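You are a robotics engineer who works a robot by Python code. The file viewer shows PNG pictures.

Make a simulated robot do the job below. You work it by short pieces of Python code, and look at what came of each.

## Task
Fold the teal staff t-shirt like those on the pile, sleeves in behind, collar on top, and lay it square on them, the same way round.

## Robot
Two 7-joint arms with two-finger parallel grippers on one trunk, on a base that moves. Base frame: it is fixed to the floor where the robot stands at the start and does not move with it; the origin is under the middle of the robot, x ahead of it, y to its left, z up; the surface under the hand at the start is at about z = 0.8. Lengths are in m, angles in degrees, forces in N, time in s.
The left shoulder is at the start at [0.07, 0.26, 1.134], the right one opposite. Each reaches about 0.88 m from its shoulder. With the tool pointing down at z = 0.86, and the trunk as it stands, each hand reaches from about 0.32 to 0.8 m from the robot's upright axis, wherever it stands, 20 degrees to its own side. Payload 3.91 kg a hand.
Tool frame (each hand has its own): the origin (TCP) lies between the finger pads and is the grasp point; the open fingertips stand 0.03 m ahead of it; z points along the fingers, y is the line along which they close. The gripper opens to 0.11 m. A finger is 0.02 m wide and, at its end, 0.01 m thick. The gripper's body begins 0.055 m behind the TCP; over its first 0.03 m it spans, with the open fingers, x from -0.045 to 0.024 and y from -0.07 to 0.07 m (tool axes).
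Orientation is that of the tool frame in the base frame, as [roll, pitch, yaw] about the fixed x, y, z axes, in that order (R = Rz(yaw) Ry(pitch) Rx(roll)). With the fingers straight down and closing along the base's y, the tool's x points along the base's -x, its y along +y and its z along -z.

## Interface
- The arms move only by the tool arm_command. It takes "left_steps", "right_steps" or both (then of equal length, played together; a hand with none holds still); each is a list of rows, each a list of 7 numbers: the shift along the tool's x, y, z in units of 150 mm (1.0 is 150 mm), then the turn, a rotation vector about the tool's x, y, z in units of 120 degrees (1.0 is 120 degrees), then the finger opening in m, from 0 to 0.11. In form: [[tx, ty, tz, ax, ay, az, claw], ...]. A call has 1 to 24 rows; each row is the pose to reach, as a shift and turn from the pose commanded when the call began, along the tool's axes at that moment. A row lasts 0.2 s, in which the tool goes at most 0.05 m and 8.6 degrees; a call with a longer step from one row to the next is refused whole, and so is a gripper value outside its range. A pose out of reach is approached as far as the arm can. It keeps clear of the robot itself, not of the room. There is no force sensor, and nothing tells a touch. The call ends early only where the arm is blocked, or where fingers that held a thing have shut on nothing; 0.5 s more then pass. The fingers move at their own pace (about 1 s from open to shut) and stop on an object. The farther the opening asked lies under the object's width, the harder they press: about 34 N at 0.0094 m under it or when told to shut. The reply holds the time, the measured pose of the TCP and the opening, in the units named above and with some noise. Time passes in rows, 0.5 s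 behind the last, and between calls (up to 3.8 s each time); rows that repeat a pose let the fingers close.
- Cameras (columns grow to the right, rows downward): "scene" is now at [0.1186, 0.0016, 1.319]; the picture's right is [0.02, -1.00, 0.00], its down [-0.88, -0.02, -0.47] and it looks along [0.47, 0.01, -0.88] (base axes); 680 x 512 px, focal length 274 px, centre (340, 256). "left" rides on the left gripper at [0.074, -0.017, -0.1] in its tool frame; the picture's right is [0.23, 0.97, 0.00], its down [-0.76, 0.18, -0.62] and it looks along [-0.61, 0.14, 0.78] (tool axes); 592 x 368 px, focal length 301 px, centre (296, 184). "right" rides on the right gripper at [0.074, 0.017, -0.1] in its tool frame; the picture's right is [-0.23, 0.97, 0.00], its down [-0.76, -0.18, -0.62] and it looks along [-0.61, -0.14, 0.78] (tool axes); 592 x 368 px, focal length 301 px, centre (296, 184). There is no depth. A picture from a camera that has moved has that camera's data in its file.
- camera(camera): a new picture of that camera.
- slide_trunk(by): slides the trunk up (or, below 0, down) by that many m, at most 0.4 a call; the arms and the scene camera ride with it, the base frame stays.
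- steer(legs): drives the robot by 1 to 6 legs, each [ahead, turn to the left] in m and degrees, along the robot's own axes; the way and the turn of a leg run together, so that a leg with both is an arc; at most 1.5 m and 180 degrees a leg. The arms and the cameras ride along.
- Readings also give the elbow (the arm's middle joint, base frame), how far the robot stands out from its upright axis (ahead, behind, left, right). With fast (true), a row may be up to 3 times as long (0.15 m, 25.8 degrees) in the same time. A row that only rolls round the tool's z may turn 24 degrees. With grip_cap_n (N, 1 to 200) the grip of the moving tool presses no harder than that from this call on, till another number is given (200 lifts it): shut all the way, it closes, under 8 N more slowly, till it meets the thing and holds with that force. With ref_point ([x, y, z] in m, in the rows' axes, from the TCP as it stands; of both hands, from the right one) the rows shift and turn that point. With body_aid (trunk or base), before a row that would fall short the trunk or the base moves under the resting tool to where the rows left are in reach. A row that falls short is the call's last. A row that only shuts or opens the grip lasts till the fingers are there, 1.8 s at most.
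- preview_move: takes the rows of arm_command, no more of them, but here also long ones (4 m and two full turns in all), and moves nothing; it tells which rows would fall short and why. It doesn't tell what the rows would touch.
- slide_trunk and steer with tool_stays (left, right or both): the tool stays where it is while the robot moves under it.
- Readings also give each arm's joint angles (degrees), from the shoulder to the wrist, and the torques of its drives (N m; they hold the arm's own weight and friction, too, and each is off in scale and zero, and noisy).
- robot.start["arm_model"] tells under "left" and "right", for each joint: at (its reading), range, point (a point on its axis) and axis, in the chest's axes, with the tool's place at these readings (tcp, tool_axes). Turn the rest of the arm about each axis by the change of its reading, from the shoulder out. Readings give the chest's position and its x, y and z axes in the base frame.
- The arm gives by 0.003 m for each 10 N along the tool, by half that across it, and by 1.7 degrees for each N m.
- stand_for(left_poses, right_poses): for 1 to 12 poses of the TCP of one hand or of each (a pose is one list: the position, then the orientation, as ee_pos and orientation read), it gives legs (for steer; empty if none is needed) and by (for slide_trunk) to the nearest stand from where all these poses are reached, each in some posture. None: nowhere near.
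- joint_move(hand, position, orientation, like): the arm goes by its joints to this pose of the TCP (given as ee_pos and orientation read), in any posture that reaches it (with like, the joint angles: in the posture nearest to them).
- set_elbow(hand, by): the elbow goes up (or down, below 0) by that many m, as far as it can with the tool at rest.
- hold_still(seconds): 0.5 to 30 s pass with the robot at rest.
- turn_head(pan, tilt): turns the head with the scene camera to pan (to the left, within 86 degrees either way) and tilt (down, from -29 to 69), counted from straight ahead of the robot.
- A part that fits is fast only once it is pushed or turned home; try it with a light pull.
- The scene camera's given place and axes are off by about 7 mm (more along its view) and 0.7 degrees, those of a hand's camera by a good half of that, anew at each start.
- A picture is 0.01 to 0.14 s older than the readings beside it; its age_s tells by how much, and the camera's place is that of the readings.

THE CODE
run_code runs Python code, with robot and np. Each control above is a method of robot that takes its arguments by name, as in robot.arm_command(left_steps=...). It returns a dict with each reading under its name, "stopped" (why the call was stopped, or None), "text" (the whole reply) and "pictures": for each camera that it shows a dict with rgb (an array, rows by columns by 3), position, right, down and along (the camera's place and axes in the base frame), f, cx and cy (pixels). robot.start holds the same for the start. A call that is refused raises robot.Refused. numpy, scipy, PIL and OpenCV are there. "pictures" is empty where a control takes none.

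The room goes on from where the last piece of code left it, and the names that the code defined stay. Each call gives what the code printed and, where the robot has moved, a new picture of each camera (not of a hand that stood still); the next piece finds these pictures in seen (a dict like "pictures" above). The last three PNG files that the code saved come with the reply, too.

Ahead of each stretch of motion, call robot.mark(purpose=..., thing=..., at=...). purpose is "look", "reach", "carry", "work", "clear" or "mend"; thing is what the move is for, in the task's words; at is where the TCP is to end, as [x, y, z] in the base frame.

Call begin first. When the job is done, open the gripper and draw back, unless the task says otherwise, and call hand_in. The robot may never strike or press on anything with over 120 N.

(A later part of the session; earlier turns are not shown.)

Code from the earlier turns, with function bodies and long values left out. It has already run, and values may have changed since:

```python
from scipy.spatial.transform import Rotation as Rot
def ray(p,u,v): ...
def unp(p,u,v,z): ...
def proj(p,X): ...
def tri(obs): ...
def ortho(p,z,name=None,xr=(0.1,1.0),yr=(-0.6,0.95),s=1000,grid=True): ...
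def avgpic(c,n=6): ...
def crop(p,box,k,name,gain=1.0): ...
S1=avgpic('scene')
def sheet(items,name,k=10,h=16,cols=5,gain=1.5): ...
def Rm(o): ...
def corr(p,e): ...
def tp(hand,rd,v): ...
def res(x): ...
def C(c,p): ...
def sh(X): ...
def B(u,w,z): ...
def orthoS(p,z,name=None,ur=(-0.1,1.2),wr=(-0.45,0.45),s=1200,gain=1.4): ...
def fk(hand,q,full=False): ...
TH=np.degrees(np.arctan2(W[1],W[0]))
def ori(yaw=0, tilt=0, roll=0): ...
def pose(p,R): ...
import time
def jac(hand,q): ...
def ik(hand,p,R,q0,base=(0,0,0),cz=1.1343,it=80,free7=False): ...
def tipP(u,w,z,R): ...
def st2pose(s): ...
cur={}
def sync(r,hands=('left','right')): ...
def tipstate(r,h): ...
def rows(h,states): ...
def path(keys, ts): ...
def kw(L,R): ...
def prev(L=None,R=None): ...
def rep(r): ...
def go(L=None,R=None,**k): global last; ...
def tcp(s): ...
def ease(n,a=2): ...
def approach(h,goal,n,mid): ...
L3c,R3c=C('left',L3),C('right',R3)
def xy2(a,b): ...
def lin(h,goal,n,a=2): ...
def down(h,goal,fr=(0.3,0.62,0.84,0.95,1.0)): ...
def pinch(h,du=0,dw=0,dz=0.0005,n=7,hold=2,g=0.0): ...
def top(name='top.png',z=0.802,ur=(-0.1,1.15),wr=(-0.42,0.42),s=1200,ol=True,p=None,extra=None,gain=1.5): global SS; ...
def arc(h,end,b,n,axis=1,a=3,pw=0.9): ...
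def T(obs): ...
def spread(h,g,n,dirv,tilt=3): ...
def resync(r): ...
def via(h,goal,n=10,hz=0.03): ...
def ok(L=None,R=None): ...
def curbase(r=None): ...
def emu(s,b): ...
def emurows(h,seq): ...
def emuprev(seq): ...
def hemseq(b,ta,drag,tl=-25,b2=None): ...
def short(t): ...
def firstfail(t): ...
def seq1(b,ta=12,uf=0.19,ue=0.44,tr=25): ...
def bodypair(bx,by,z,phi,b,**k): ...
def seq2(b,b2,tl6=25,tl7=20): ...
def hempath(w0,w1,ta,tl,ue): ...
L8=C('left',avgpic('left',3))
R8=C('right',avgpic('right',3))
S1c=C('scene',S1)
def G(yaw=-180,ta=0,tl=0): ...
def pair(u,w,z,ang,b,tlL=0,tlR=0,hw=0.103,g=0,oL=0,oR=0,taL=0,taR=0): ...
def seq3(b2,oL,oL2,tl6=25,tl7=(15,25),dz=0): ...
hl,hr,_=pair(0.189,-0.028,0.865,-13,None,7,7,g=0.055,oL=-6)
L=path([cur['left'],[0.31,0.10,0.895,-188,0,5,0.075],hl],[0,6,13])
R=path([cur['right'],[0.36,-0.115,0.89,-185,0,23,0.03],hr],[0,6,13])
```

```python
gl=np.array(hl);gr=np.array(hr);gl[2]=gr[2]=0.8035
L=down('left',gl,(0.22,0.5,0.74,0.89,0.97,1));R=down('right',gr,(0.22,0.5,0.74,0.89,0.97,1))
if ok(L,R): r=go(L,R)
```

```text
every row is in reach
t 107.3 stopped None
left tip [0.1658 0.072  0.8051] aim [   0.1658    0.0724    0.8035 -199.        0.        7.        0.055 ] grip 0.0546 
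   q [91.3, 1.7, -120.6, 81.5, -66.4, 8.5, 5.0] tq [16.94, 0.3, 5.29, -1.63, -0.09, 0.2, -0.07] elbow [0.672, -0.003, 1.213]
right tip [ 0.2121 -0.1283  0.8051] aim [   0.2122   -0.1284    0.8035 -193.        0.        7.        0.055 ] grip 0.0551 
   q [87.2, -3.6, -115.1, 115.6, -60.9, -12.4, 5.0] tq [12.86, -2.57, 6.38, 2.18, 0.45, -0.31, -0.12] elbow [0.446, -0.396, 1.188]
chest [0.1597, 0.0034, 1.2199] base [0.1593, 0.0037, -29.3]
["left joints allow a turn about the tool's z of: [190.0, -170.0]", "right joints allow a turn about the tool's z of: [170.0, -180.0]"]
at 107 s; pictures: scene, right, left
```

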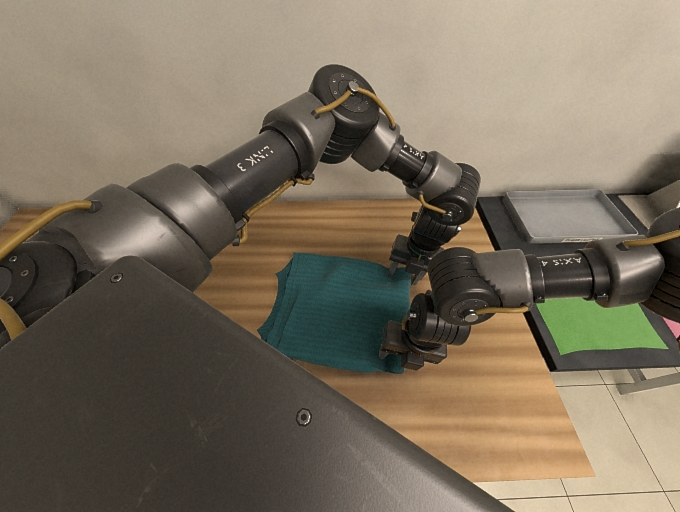

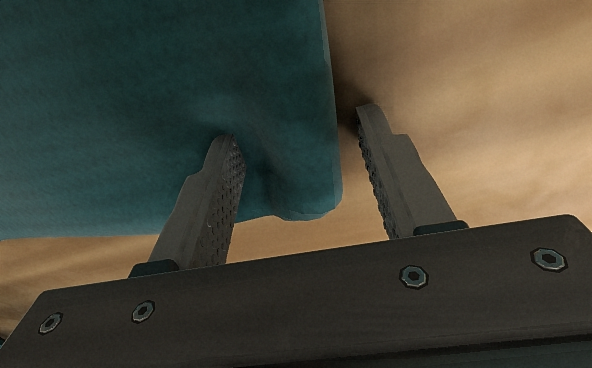

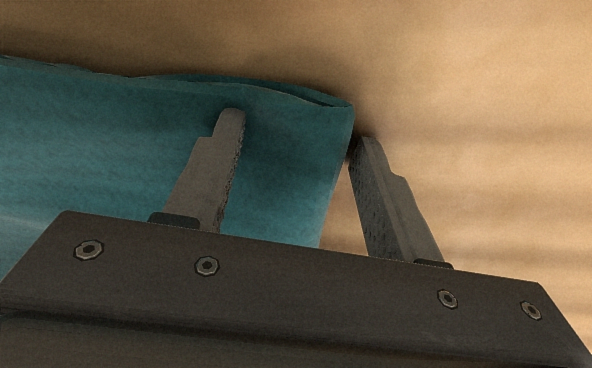

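```python
def pinch2(h,ax,n=8,cap=0.02,dz=0.0012):
    s=cur[h].copy();out=[]
    for i in range(1,n+1):
        f=i/n;t=s.copy();d=min(cap,s[6]/2*f);t[0]+=ax[0]*d;t[1]+=ax[1]*d;t[2]+=dz*d/cap;t[6]=s[6]*(1-f);out.append(t)
    return np.array(out+[out[-1]])
robot.mark(purpose="work",thing="teal staff t-shirt: pinch the half fold",at=tcp(cur['left']))
r=go(pinch2('left',(0.946,0.326)),pinch2('right',(0.974,0.225)))
```

```text
t 109.5 stopped None
left tip [0.1841 0.0782 0.8076] aim [   0.1848    0.0789    0.8047 -199.        0.        7.        0.    ] grip 0.0083 
   q [91.8, 4.6, -120.4, 85.1, -66.5, 7.4, 5.2] tq [15.65, 1.33, 5.23, -1.95, -0.17, -0.14, -0.11] elbow [0.682, 0.014, 1.216]
right tip [ 0.2307 -0.1239  0.8074] aim [   0.2316   -0.1239    0.8047 -193.        0.        7.        0.    ] grip 0.0086 
   q [87.1, -6.7, -114.3, 114.2, -61.9, -12.0, 7.1] tq [11.27, -3.15, 5.29, 2.59, 0.51, 0.25, -0.01] elbow [0.454, -0.376, 1.188]
chest [0.1594, 0.0032, 1.2198] base [0.1593, 0.0037, -29.3]
["left joints allow a turn about the tool's z of: [190.0, -170.0]", "right joints allow a turn about the tool's z of: [170.0, -180.0]"]
at 110 s; pictures: scene, right, left
```

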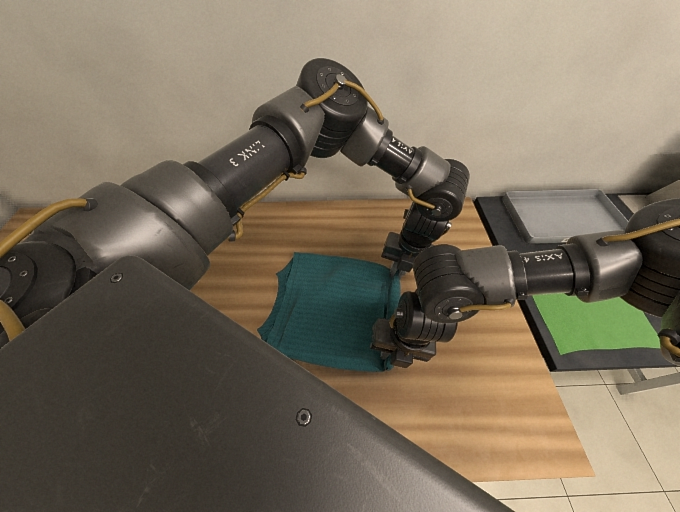

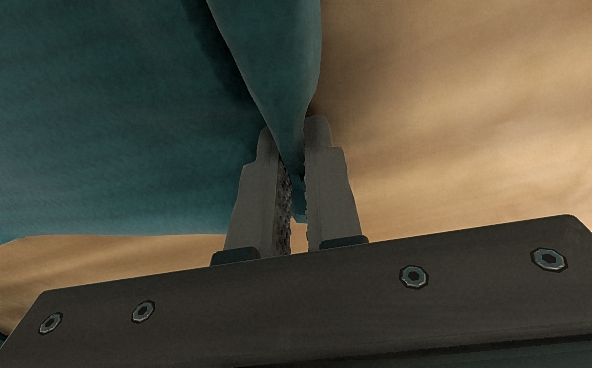

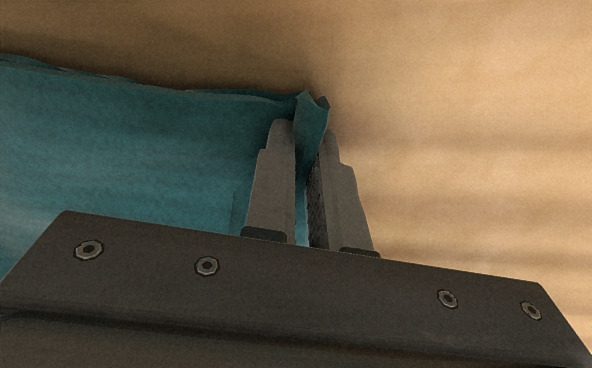

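```python
b=curbase()
mid=(cur['left'][:2]+cur['right'][:2])/2;dv=cur['left'][:2]-cur['right'][:2];HW=np.linalg.norm(dv)/2;a0=np.degrees(np.arctan2(dv[0],dv[1]));print(mid,HW,a0)
oL0=cur['left'][3]+180-a0;oR0=cur['right'][3]+180-a0
def pairpath(keys,ts):
    # key: u,w,z,ang,tlL,tlR,oL,oR
    Pp=path(keys,ts);L=[];R=[]
    for u,w,z,ang,tlL,tlR,oL,oR in Pp:
        l,r_,_=pair(u,w,z,ang,None,tlL,tlR,hw=HW,oL=oL,oR=oR);L.append(l);R.append(r_)
    return np.array(L),np.array(R)
def bodyuw(bx,by,b):
    th=np.radians(b[2]);return sh([b[0]+bx*np.cos(th)-by*np.sin(th),b[1]+bx*np.sin(th)+by*np.cos(th)])
ue,we=bodyuw(0.46,0.07,b)
keys=[[*mid,0.8047,a0,7,7,oL0,oR0],[0.218,-0.02,0.86,a0,5,5,oL0,oR0],[0.265,-0.008,1.02,a0,2,2,oL0,oR0],[0.295,0.0,1.16,a0+5,0,0,oL0,oR0],[0.27,0.0,1.2,15,0,0,oL0,oR0],[ue,we,1.205,90+b[2]-TH,0,0,oL0,oR0]]
L,R=pairpath(keys,[0,3,8,13,17,24])
robot.mark(purpose="carry",thing="folded teal staff t-shirt to the pile",at=tcp([0.77,-0.24,0.86,0,0,0,0]))
if ok(L,R): r=go(L,R)
```

```text
[ 0.2082 -0.0225] 0.1040471100631525 -13.025123316563546
every row is in reach
t 114.8 stopped None
left tip [0.2677 0.076  1.2057] aim [   0.2692    0.0765    1.205  -129.5239    0.        0.        0.    ] grip 0.0078 
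   q [144.8, 20.3, -118.1, 105.8, -70.5, 47.1, 74.9] tq [12.77, -0.11, 5.99, -7.01, -0.43, 0.2, 0.13] elbow [0.594, 0.18, 1.509]
right tip [ 0.0957 -0.04    1.2045] aim [   0.0958   -0.0385    1.205  -123.5239    0.        0.        0.    ] grip 0.0075 
   q [141.6, 3.3, -111.8, 94.8, -66.9, 49.6, -88.2] tq [13.85, 3.65, 6.07, -3.77, 0.1, -0.19, -0.09] elbow [0.311, -0.372, 1.51]
chest [0.1605, 0.0031, 1.2197] base [0.1593, 0.0037, -29.3]
["left joints allow a turn about the tool's z of: [250.0, -100.0]", "right joints allow a turn about the tool's z of: [260.0, -100.0]"]
at 115 s; pictures: scene, right, left
```

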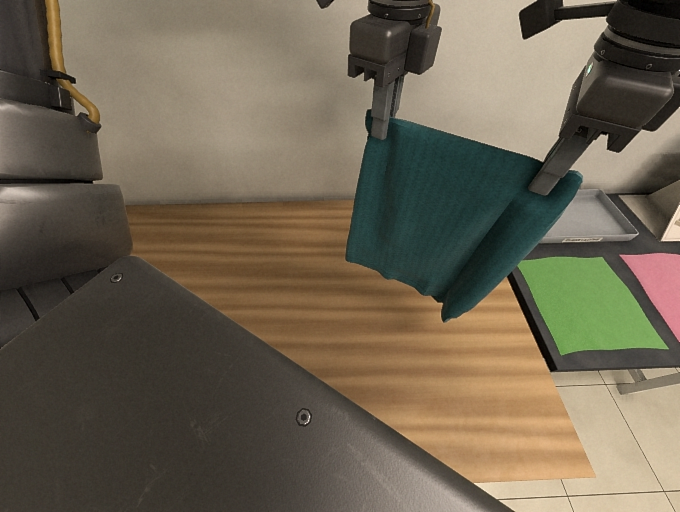

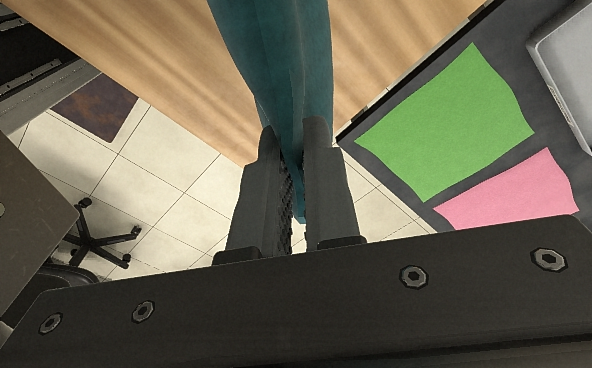

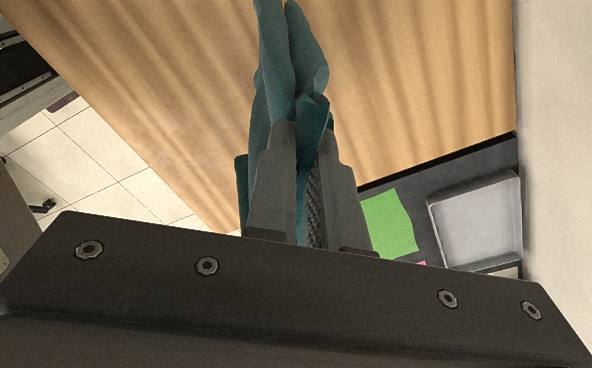

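```python
def seq4(b2,oL2,tl6=25,tl7=(15,25),u6=1.11):
    k=dict(oL=oL0,hw=HW);k2=dict(oL=oL2,hw=HW);z0=1.205+b2[3]-1.22
    s=[bodypair(0.5,0.06,(z0+1.2)/2,(90+184-b2[2])/2,b2,**k)]
    s+=[pair(u6,-0.14,1.19,181,b2,tl6/2,tl6,**k2),pair(0.99,-0.14,1.06,181,b2,tl7[0],tl6,**k2),pair(0.88,-0.14,0.95,181,b2,*tl7,**k2),pair(0.81,-0.14,0.88,181,b2,*tl7,**k2),pair(0.76,-0.14,0.85,181,b2,*tl7,**k2),pair(0.73,-0.14,0.87,181,b2,tl7[0]/2,tl7[1],**k2),pair(0.72,-0.14,0.95,181,b2,0,0,**k2)]
    return s
t0=time.time()
for cz in (1.22,1.34):
  for bx,by,th in ((0.10,0.14,55),(0.10,0.14,48),(0.10,0.10,55),(0.07,0.12,52),(0.07,0.16,48),(0.04,0.14,48),(0.10,0.18,45),(0.10,0.12,62)):
    o=[]
    for oL2,tl7 in ((-6,(15,30)),(-22,(15,30)),(-22,(30,35))):
        f=firstfail(emuprev(seq4((bx,by,th,cz),oL2,30,tl7)));o.append('ok' if f is None else (f[0],f[1],f[2][:16]))
    print(cz,bx,by,th,o)
```

```text
1.22 0.1 0.14 55 ['ok', 'ok', (5, 'left', 'the arm would me')]
1.22 0.1 0.14 48 [(2, 'right', 'the arm would me'), (2, 'right', 'the arm would me'), (2, 'right', 'the arm would me')]
1.22 0.1 0.1 55 ['ok', 'ok', (6, 'left', 'joint 2, 5 at it')]
1.22 0.07 0.12 52 ['ok', 'ok', (5, 'left', 'joint 2, 5 at it')]
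1.22 0.07 0.16 48 [(6, 'left', 'joint 5, 7 at it'), 'ok', (5, 'left', 'joint 2, 5 at it')]
1.22 0.04 0.14 48 ['ok', 'ok', (5, 'left', 'joint 2, 5 at it')]
1.22 0.1 0.18 45 [(4, 'left', 'joint 7 at its e'), (6, 'left', 'joint 5, 7 at it'), (5, 'left', 'the arm would me')]
1.22 0.1 0.12 62 ['ok', 'ok', (5, 'left', 'joint 2, 5 at it')]
1.34 0.1 0.14 55 ['ok', 'ok', (5, 'left', 'joint 2, 5 at it')]
1.34 0.1 0.14 48 ['ok', 'ok', (5, 'left', 'joint 2, 5 at it')]
1.34 0.1 0.1 55 ['ok', 'ok', (6, 'left', 'joint 2, 5 at it')]
1.34 0.07 0.12 52 ['ok', 'ok', (5, 'left', 'joint 2, 5 at it')]
1.34 0.07 0.16 48 ['ok', 'ok', (5, 'left', 'joint 2, 5 at it')]
1.34 0.04 0.14 48 ['ok', 'ok', (5, 'left', 'joint 2, 5 at it')]
1.34 0.1 0.18 45 [(5, 'left', 'joint 5, 7 at it'), 'ok', (5, 'left', 'joint 2, 5, 7 at')]
1.34 0.1 0.12 62 ['ok', 'ok', (5, 'left', 'joint 2, 5 at it')]
at 126 s; pictures: scene
```

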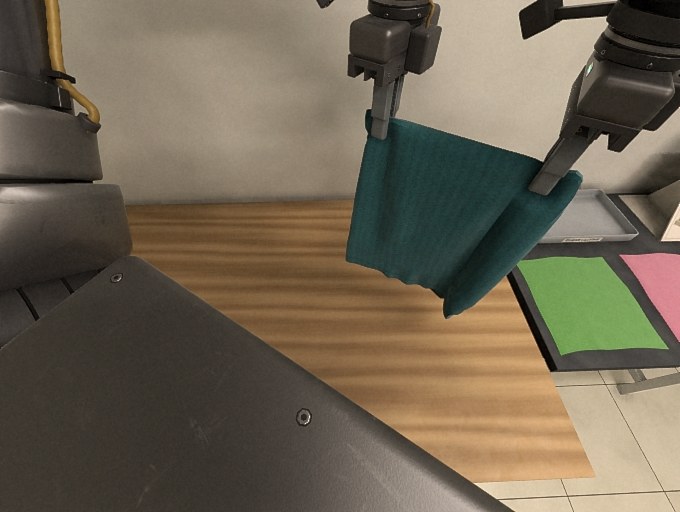

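```python
r=robot.steer(legs=[[-0.129,0],[0,84],[0.066,0]])
for h in ('left','right'): cur[h][3]+=84
resync(r);last=r;rep(r);print(curbase())
top(ur=(0.55,1.25),wr=(-0.36,0.15),s=2000,ol=False,z=0.826)
```

```text
t 132.0 stopped None
left tip [ 0.9687 -0.321   1.2059] aim [  0.9687  -0.321    1.2059 -43.9826  -0.1389  -0.1439   0.    ] grip 0.0075 
   q [144.7, 20.3, -118.1, 105.7, -70.6, 47.2, 74.9] tq [12.75, -0.03, 5.69, -6.31, -0.39, 0.06, 0.05] elbow [-0.056, 0.569, 1.509]
right tip [ 0.8389 -0.1593  1.2049] aim [  0.8389  -0.1593   1.2049 -37.9828   0.1846   0.2365   0.    ] grip 0.0073 
   q [141.6, 3.3, -111.8, 94.8, -66.8, 49.5, -88.5] tq [13.67, 3.79, 5.73, -3.63, 0.06, -0.23, -0.1] elbow [0.47, 0.241, 1.51]
chest [0.0829, 0.1206, 1.2197] base [0.084, 0.1199, 55.9]
(0.0829, 0.1206, np.float64(56.00641308643883), 1.2197)
at 134 s; pictures: scene, right, left, top.png
```

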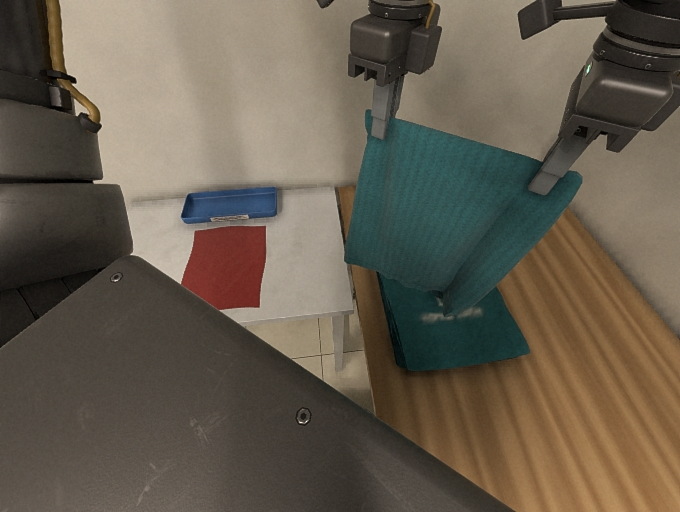

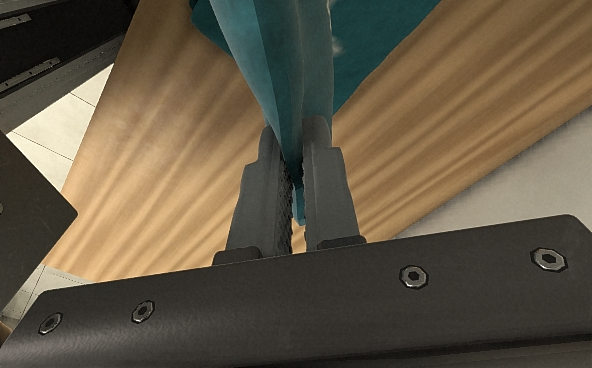

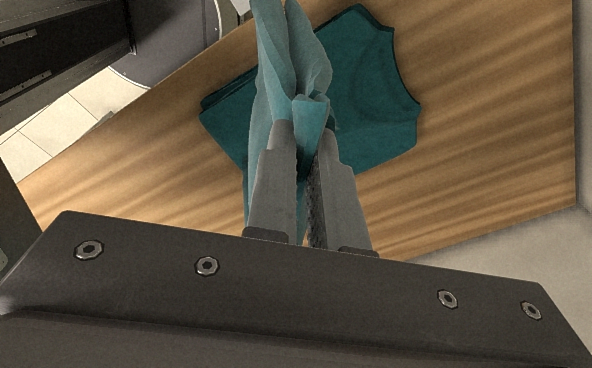

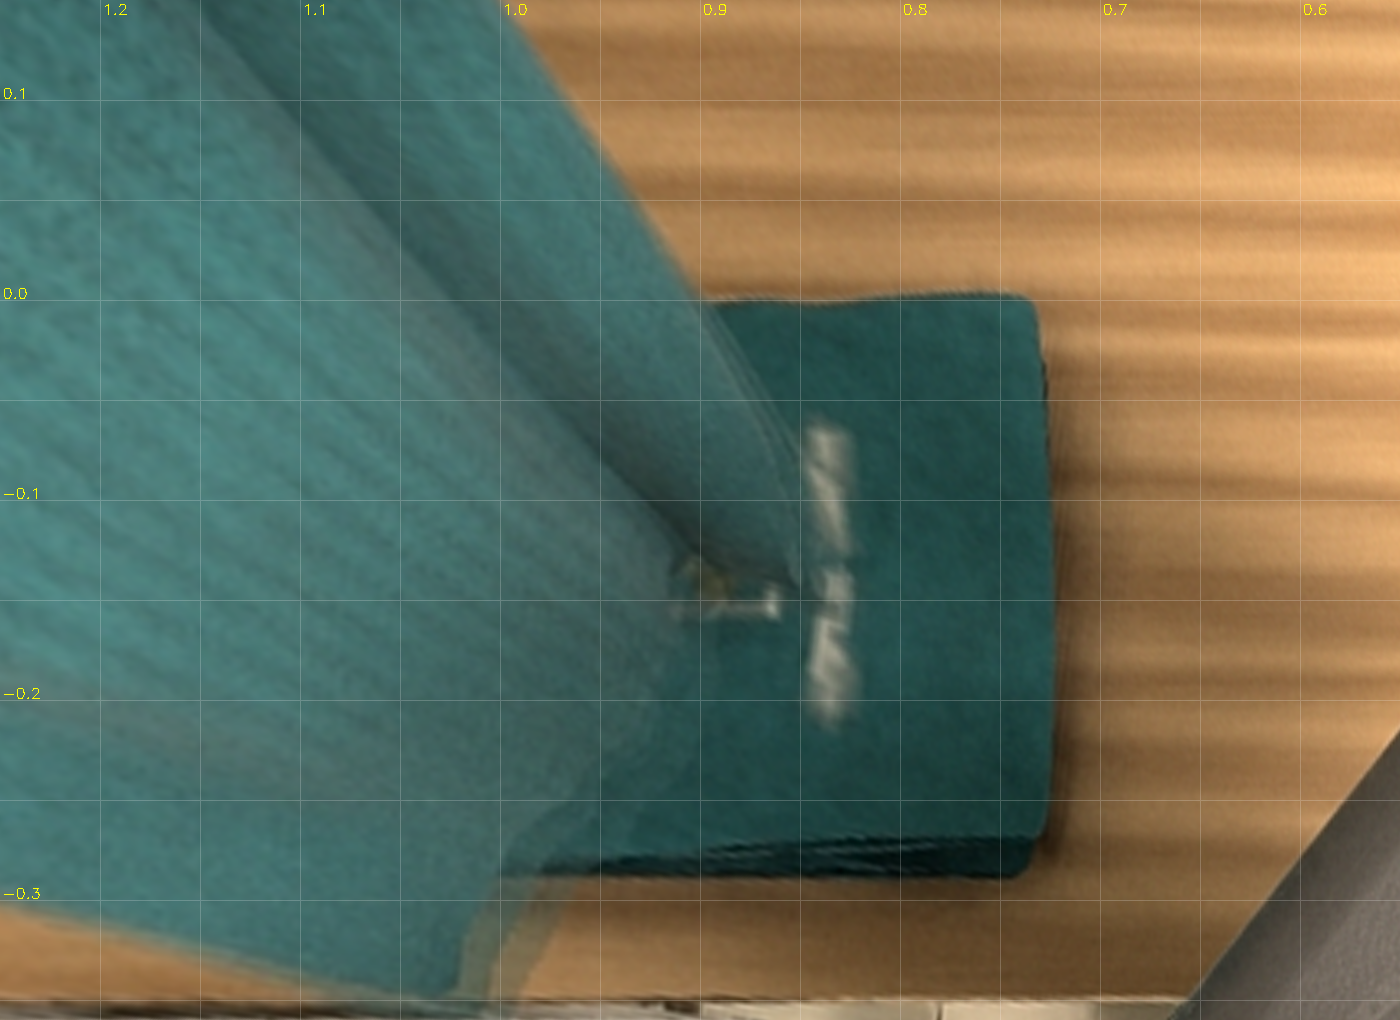

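```python
L10=C('left',robot.camera(camera='left')['pictures']['left'])
top('t1.png',z=0.82,p=L10,ur=(0.65,1.2),wr=(-0.36,0.1),s=2000,ol=False,gain=1.8)
mid=(cur['left'][:3]+cur['right'][:3])/2;dv=cur['left'][:2]-cur['right'][:2];a1=np.degrees(np.arctan2(dv[0],dv[1]));print(mid,a1,np.linalg.norm(dv)/2)
oL1=cur['left'][3]+180-a1;oR1=cur['right'][3]+180-a1
k0=[*mid,a1,0,0,oL1,oR1]
keysA=[k0,[1.04,-0.175,1.205,165,8,16,oL1,oR1],[1.135,-0.146,1.185,181,14,30,oL1,oR1]]
LA,RA=pairpath(keysA,[0,7,15])
keysB=[keysA[-1],[1.115,-0.146,1.162,181,14,30,oL1,oR1],[1.06,-0.145,1.122,181,14,30,oL1,oR1],[0.95,-0.143,1.028,181,15,30,oL1,oR1],[0.85,-0.142,0.925,181,15,30,oL1-3,oR1],[0.79,-0.141,0.868,181,15,30,oL1-6,oR1]]
LB,RB=pairpath(keysB,[0,2,5,11,17,22])
print(short(robot.preview_move(**{k:emurows(h,[(s,curbase()) for s in X]) for k,h,X in (('left_steps','left',np.vstack([LA[1::2],LA[-1:],LB[1::2]])),('right_steps','right',np.vstack([RA[1::2],RA[-1:],RB[1::2]])))})['text']))
```

```text
[ 0.9038 -0.2401  1.2054] 141.24146732748503 0.10368872113653062
every row is in reach
at 135 s; pictures: scene, t1.png
```

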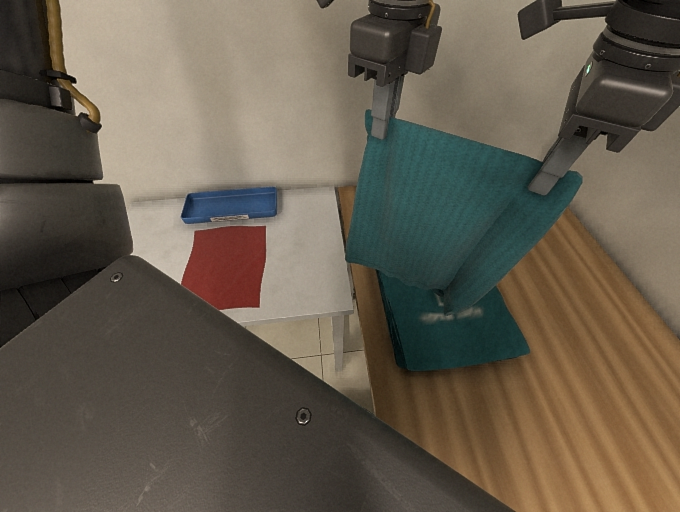

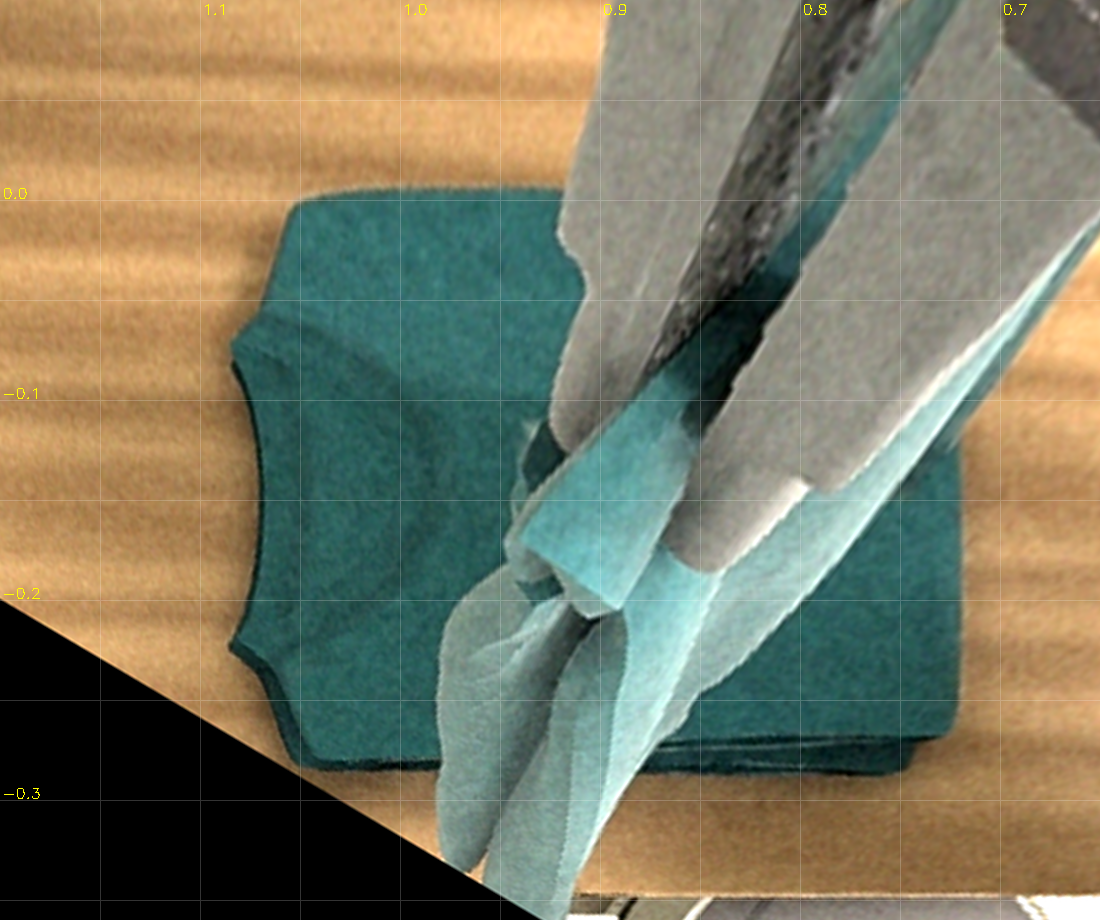

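```python
if ok(LA,RA): r=go(LA,RA)
```

```text
every row is in reach
t 139.0 stopped None
left tip [ 1.1344 -0.2492  1.1837] aim [ 1.1332 -0.25    1.185  -4.224   0.     14.      0.    ] grip 0.0073 
   q [133.3, 8.6, -130.9, 72.2, -75.2, 36.3, 88.2] tq [18.15, 2.52, 4.47, -6.58, -0.51, -0.35, 0.08] elbow [0.041, 0.583, 1.463]
right tip [ 1.1379 -0.0416  1.1837] aim [ 1.1368 -0.042   1.185   1.7758  0.     30.      0.    ] grip 0.0073 
   q [116.3, -18.7, -147.3, 25.2, -28.7, 57.9, -133.6] tq [20.44, 4.86, 0.61, -6.11, 0.8, -0.7, -0.06] elbow [0.408, 0.383, 1.352]
chest [0.0836, 0.1218, 1.2191] base [0.0839, 0.1197, 55.9]
["left joints allow a turn about the tool's z of: [270.0, -80.0]", "right joints allow a turn about the tool's z of: [310.0, -40.0]"]
at 139 s; pictures: scene, right, left
```

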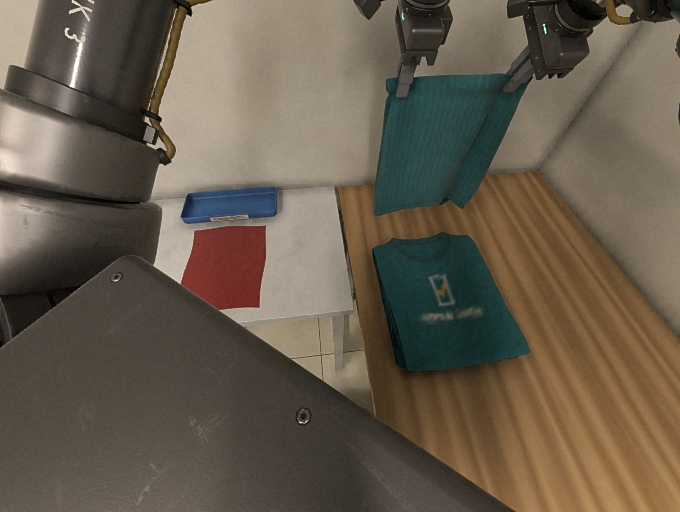

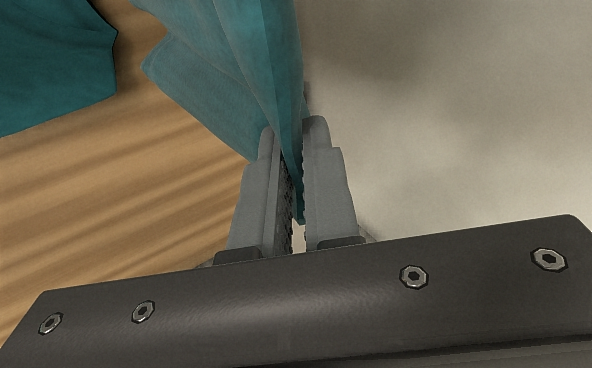

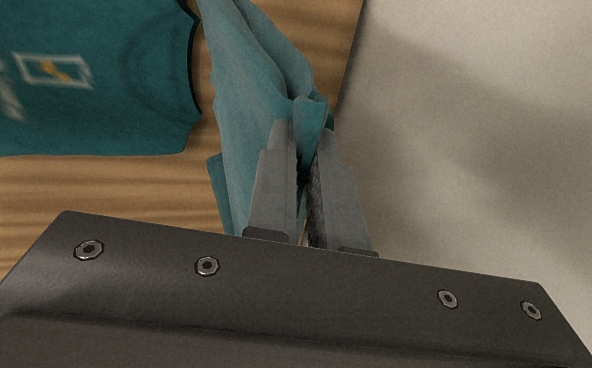

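```python
if ok(LB,RB):
    r=go(LB,RB)
    pile=[(0.730,-0.268),(1.052,-0.279),(1.083,-0.221),(1.069,-0.146),(1.084,-0.072),(1.054,-0.003),(0.734,0.002),(0.724,-0.14)]
    top(ur=(0.6,1.25),wr=(-0.36,0.12),s=2000,ol=False,z=0.836,extra=[pile])
```

```text
every row is in reach
t 145.1 stopped None
left tip [ 0.7895 -0.2445  0.8671] aim [  0.7882  -0.245    0.868  -10.224    0.      15.       0.    ] grip 0.0075 
   q [104.9, -19.8, -119.4, 115.8, -68.1, -3.8, 160.1] tq [12.07, 5.28, 6.04, 0.07, -0.54, 0.32, 0.02] elbow [0.224, 0.521, 1.294]
right tip [ 0.7927 -0.0363  0.8674] aim [ 0.7918 -0.037   0.868   1.7758  0.     30.      0.    ] grip 0.0073 
   q [98.1, 35.8, -126.0, 124.5, -35.6, -31.1, -145.5] tq [14.99, -2.19, 8.74, 1.96, 0.87, -0.35, -0.08] elbow [0.685, 0.188, 1.247]
chest [0.0839, 0.1218, 1.2198] base [0.0839, 0.1197, 55.9]
["left joints allow a turn about the tool's z of: [110.0, -10.0]", "right joints allow a turn about the tool's z of: [320.0, -30.0]"]
at 146 s; pictures: scene, right, left, top.png
```

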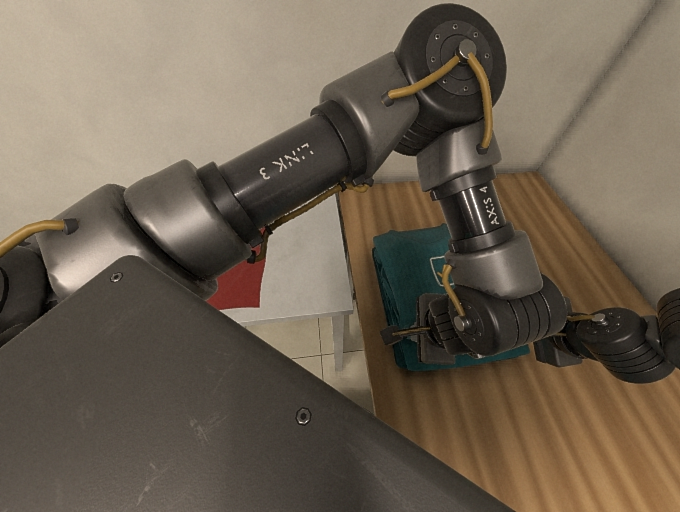

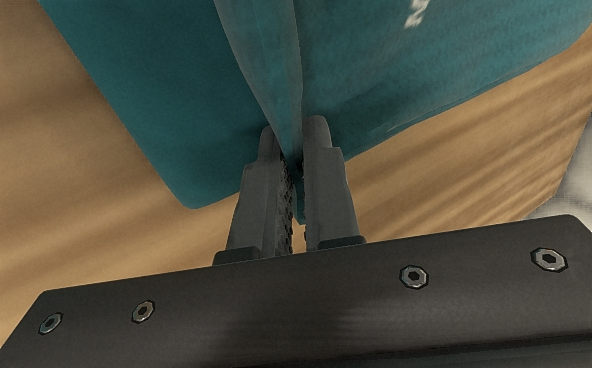

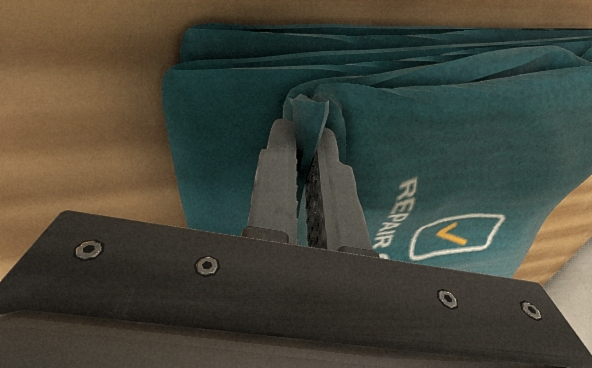

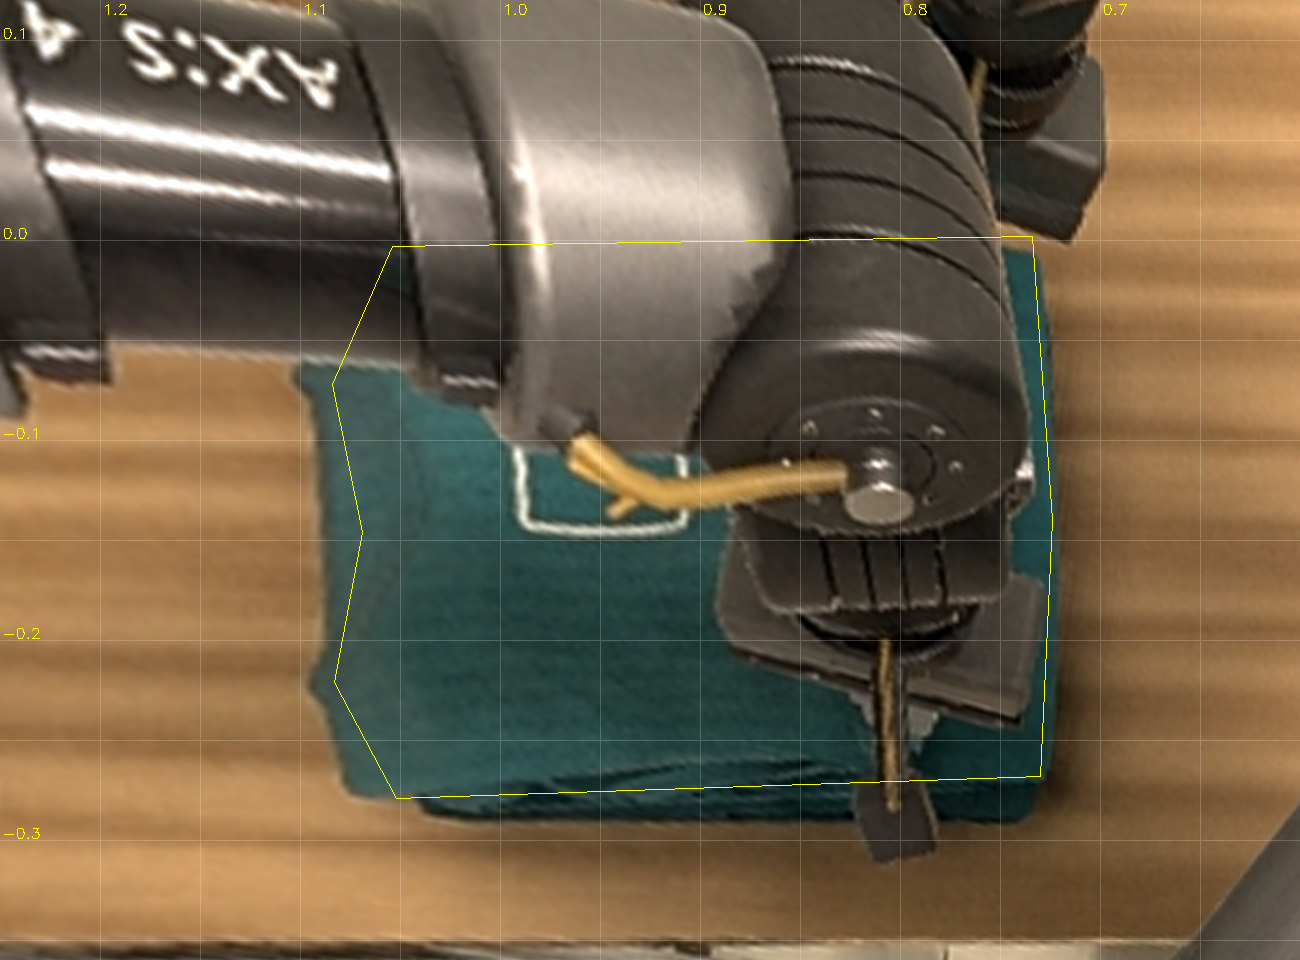

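```python
L11=C('left',avgpic('left',3));R11=C('right',avgpic('right',3))
top('t1.png',z=0.836,p=L11,ur=(0.66,1.15),wr=(-0.33,-0.05),s=2600,ol=False,gain=2.0,extra=[pile])
top('t2.png',z=0.836,p=R11,ur=(0.66,1.15),wr=(-0.2,0.08),s=2600,ol=False,gain=2.0,extra=[pile])
crop(SS,(355,205,475,385),8,'c1.png',2.0)
```

```text
at 146 s; pictures: t1.png, t2.png, c1.png
```

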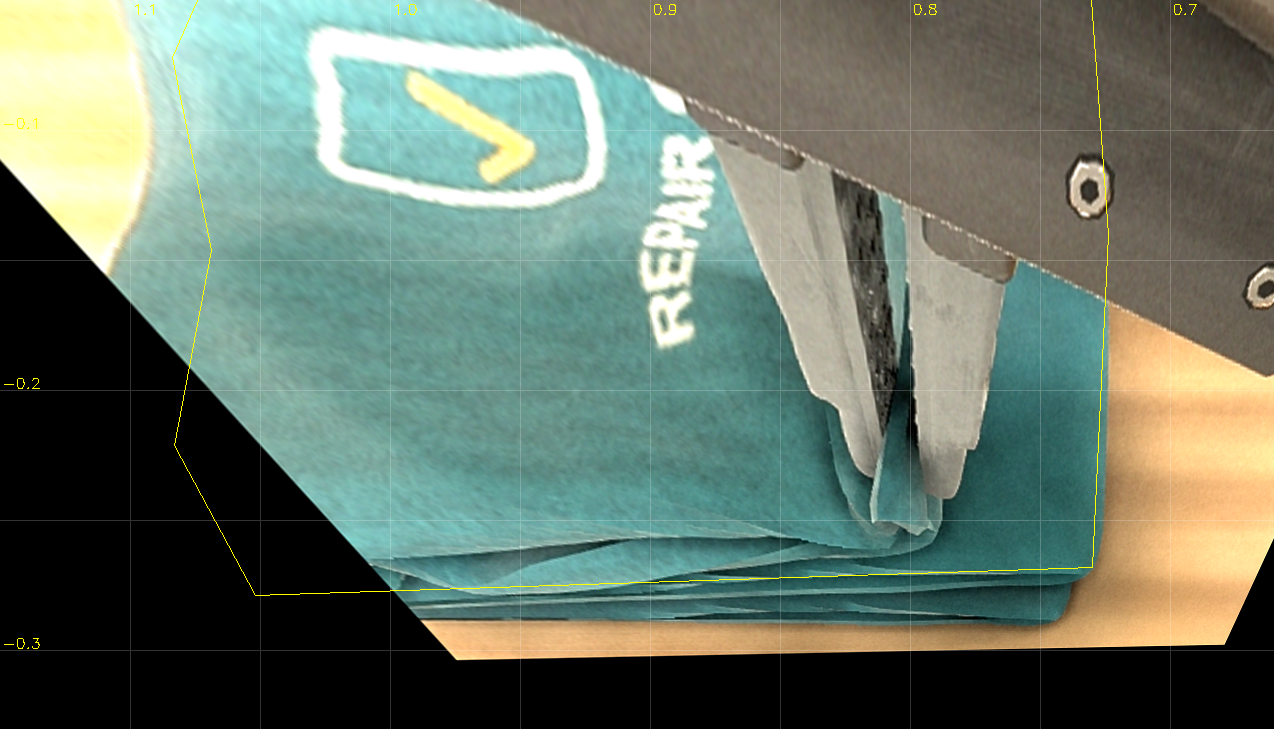

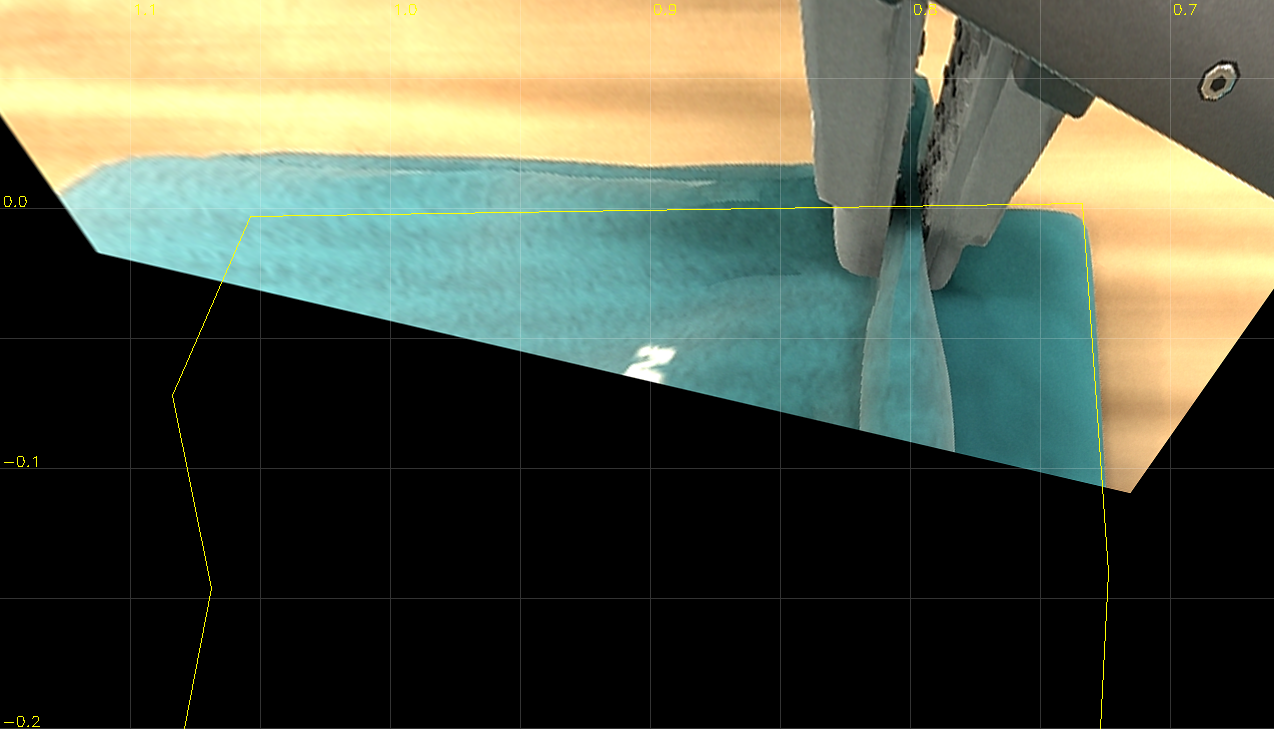

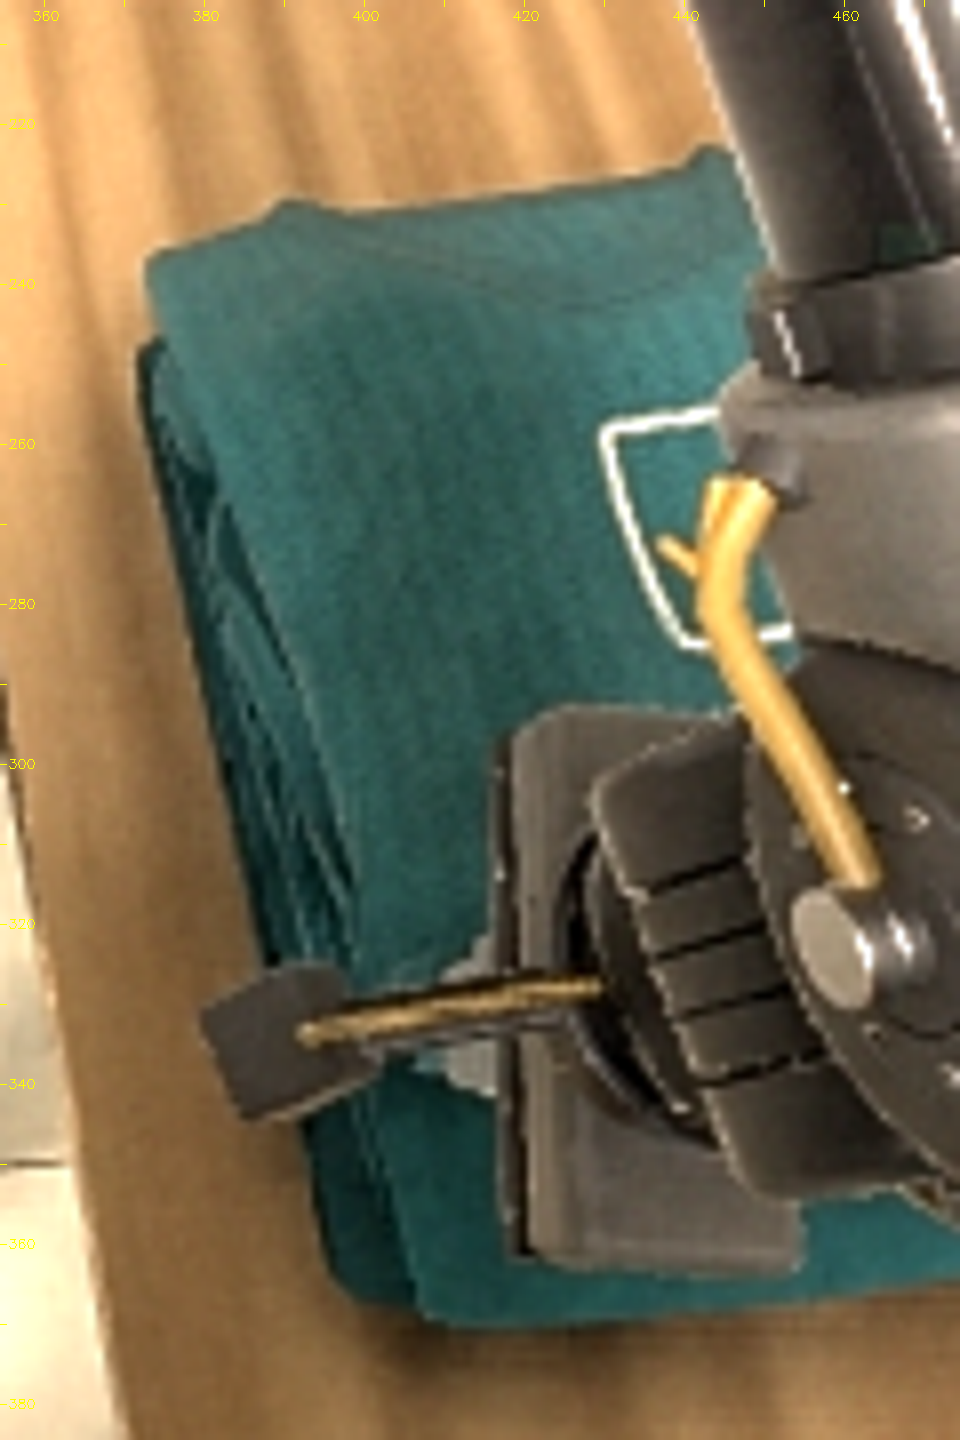

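```python
kC=[keysB[-1],[0.757,-0.143,0.854,181,16,34,oL1-12,oR1]]
LC,RC=pairpath(kC,[0,1])
L=lin('left',LC[-1],6);R=lin('right',RC[-1],6)
if ok(L,R):
    r=go(L,R)
    top(ur=(0.6,1.25),wr=(-0.36,0.12),s=2000,ol=False,z=0.832,extra=[pile])
```

```text
every row is in reach
t 147.3 stopped None
left tip [ 0.7576 -0.2464  0.8555] aim [  0.7552  -0.247    0.854  -16.224    0.      16.       0.    ] grip 0.0078 
   q [99.0, -23.7, -115.9, 114.3, -76.1, -5.8, 158.8] tq [10.06, 1.17, 7.02, 0.68, 0.98, 0.46, -0.14] elbow [0.241, 0.502, 1.26]
right tip [ 0.7603 -0.0385  0.8539] aim [ 0.7588 -0.039   0.854   1.7758  0.     34.      0.    ] grip 0.0075 
   q [90.4, 44.2, -122.9, 129.4, -31.1, -39.3, -155.9] tq [12.25, -0.3, 7.24, 3.12, 0.88, -0.35, -0.13] elbow [0.704, 0.137, 1.206]
chest [0.0838, 0.1219, 1.2209] base [0.0839, 0.1197, 55.9]
["left joints allow a turn about the tool's z of: [330.0, -10.0]", "right joints allow a turn about the tool's z of: [330.0, -10.0]"]
at 147 s; pictures: scene, right, left, top.png
```

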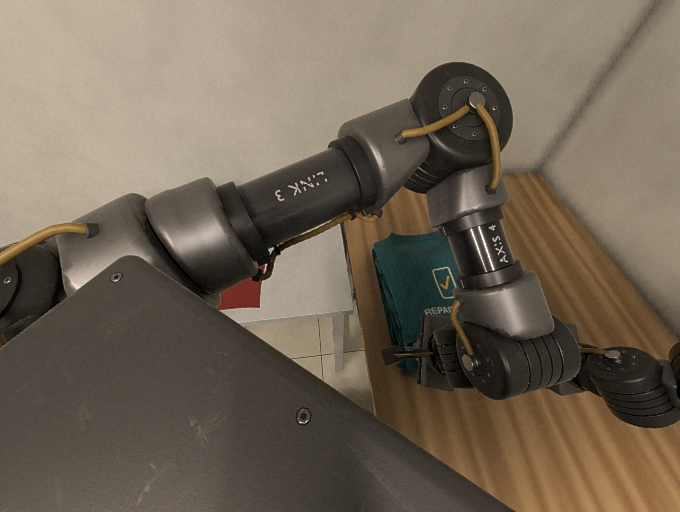

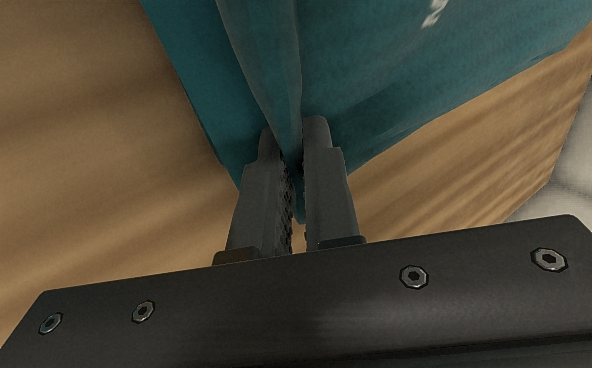

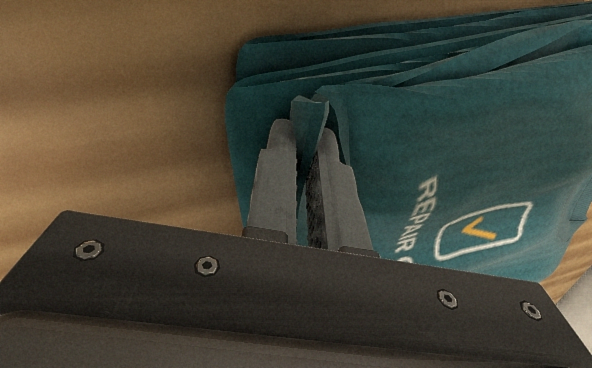

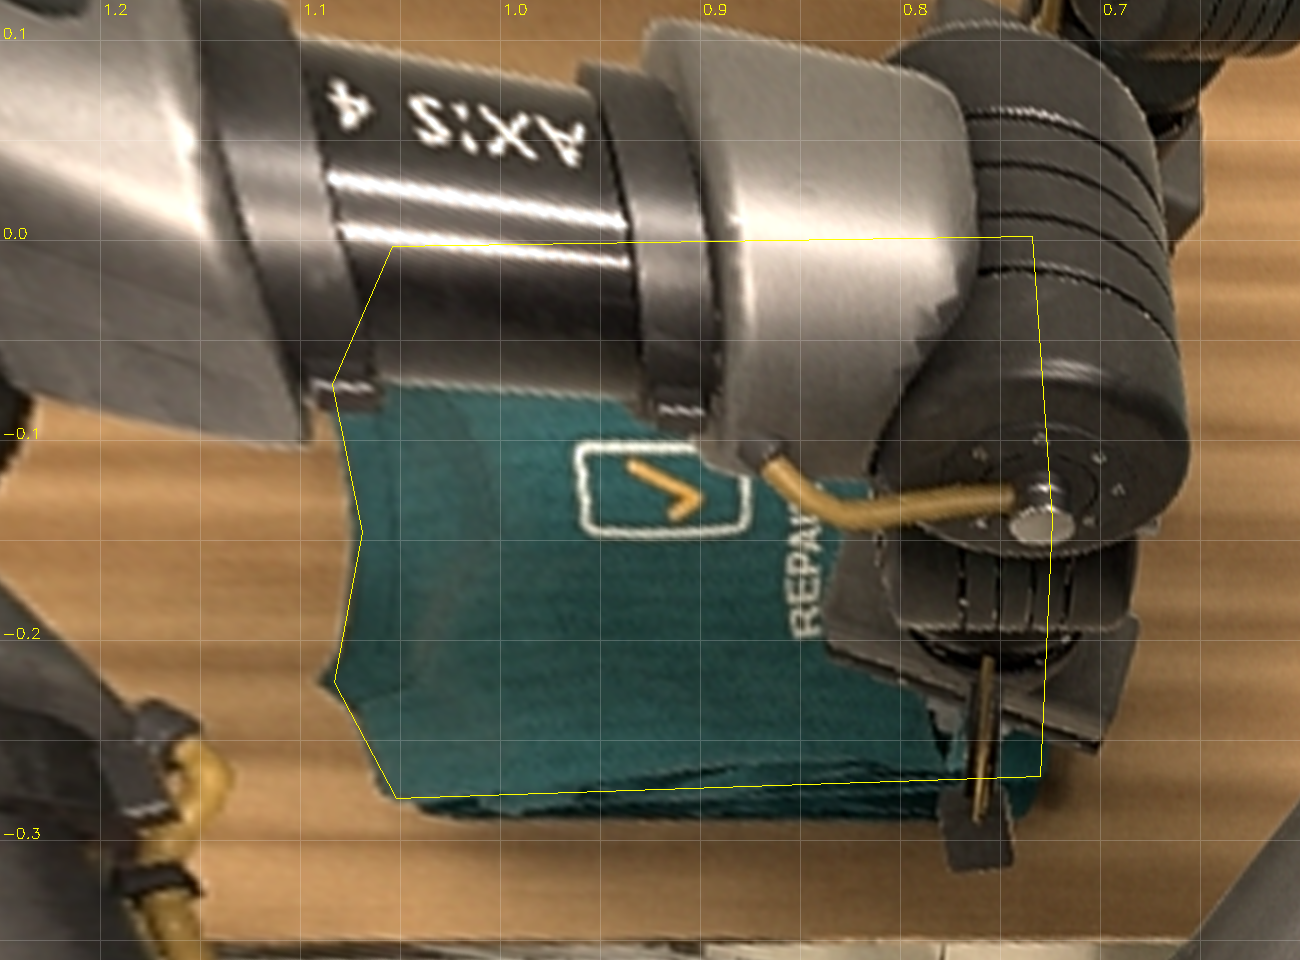

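```python
l0=cur['left'].copy();r0=cur['right'].copy()
def d(s,du,dw,z,dy,tl,g): return [s[0]+du,s[1]+dw,z,s[3]+dy,0,tl,g]
L=path([l0,d(l0,-0.006,0,0.855,0,14,0.018),d(l0,-0.016,0,0.858,-2,10.5,0.034),d(l0,-0.038,0,0.867,-6,3,0.04),d(l0,-0.045,0,0.90,-9,-3,0.045),d(l0,-0.02,0,0.97,-10,-4,0.05)],[0,2,4,8,11,15])
R=path([r0,d(r0,-0.006,0,0.853,0,33,0.018),d(r0,-0.016,0,0.854,-2,30,0.034),d(r0,-0.038,0,0.861,-4,22,0.04),d(r0,-0.045,0,0.90,-6,14,0.045),d(r0,-0.02,0,0.97,-8,6,0.05)],[0,2,4,8,11,15])
robot.mark(purpose="clear",thing="folded teal staff t-shirt: let go on the pile",at=tcp(L[-1]))
if ok(L,R): r=go(L,R)
```

```text
every row is in reach
t 151.5 stopped None
left tip [ 0.736  -0.2466  0.9696] aim [  0.7352  -0.247    0.97   -26.224    0.      -4.       0.05  ] grip 0.0491 
   q [108.1, -5.5, -98.5, 121.7, -67.8, 11.0, 140.5] tq [13.63, 5.66, 7.27, -1.72, 0.37, 0.1, -0.05] elbow [0.162, 0.583, 1.331]
right tip [ 0.7395 -0.0386  0.9692] aim [ 0.7388 -0.039   0.97   -6.2242  0.      6.      0.05  ] grip 0.0489 
   q [116.4, 29.4, -119.4, 125.6, -60.6, 5.0, -119.2] tq [14.41, -3.18, 8.73, 0.07, 0.47, -0.21, 0.0] elbow [0.648, 0.204, 1.359]
chest [0.0841, 0.1216, 1.2195] base [0.0839, 0.1197, 55.9]
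["left joints allow a turn about the tool's z of: [310.0, -30.0]", "right joints allow a turn about the tool's z of: [290.0, -50.0]"]
at 152 s; pictures: scene, right, left
```

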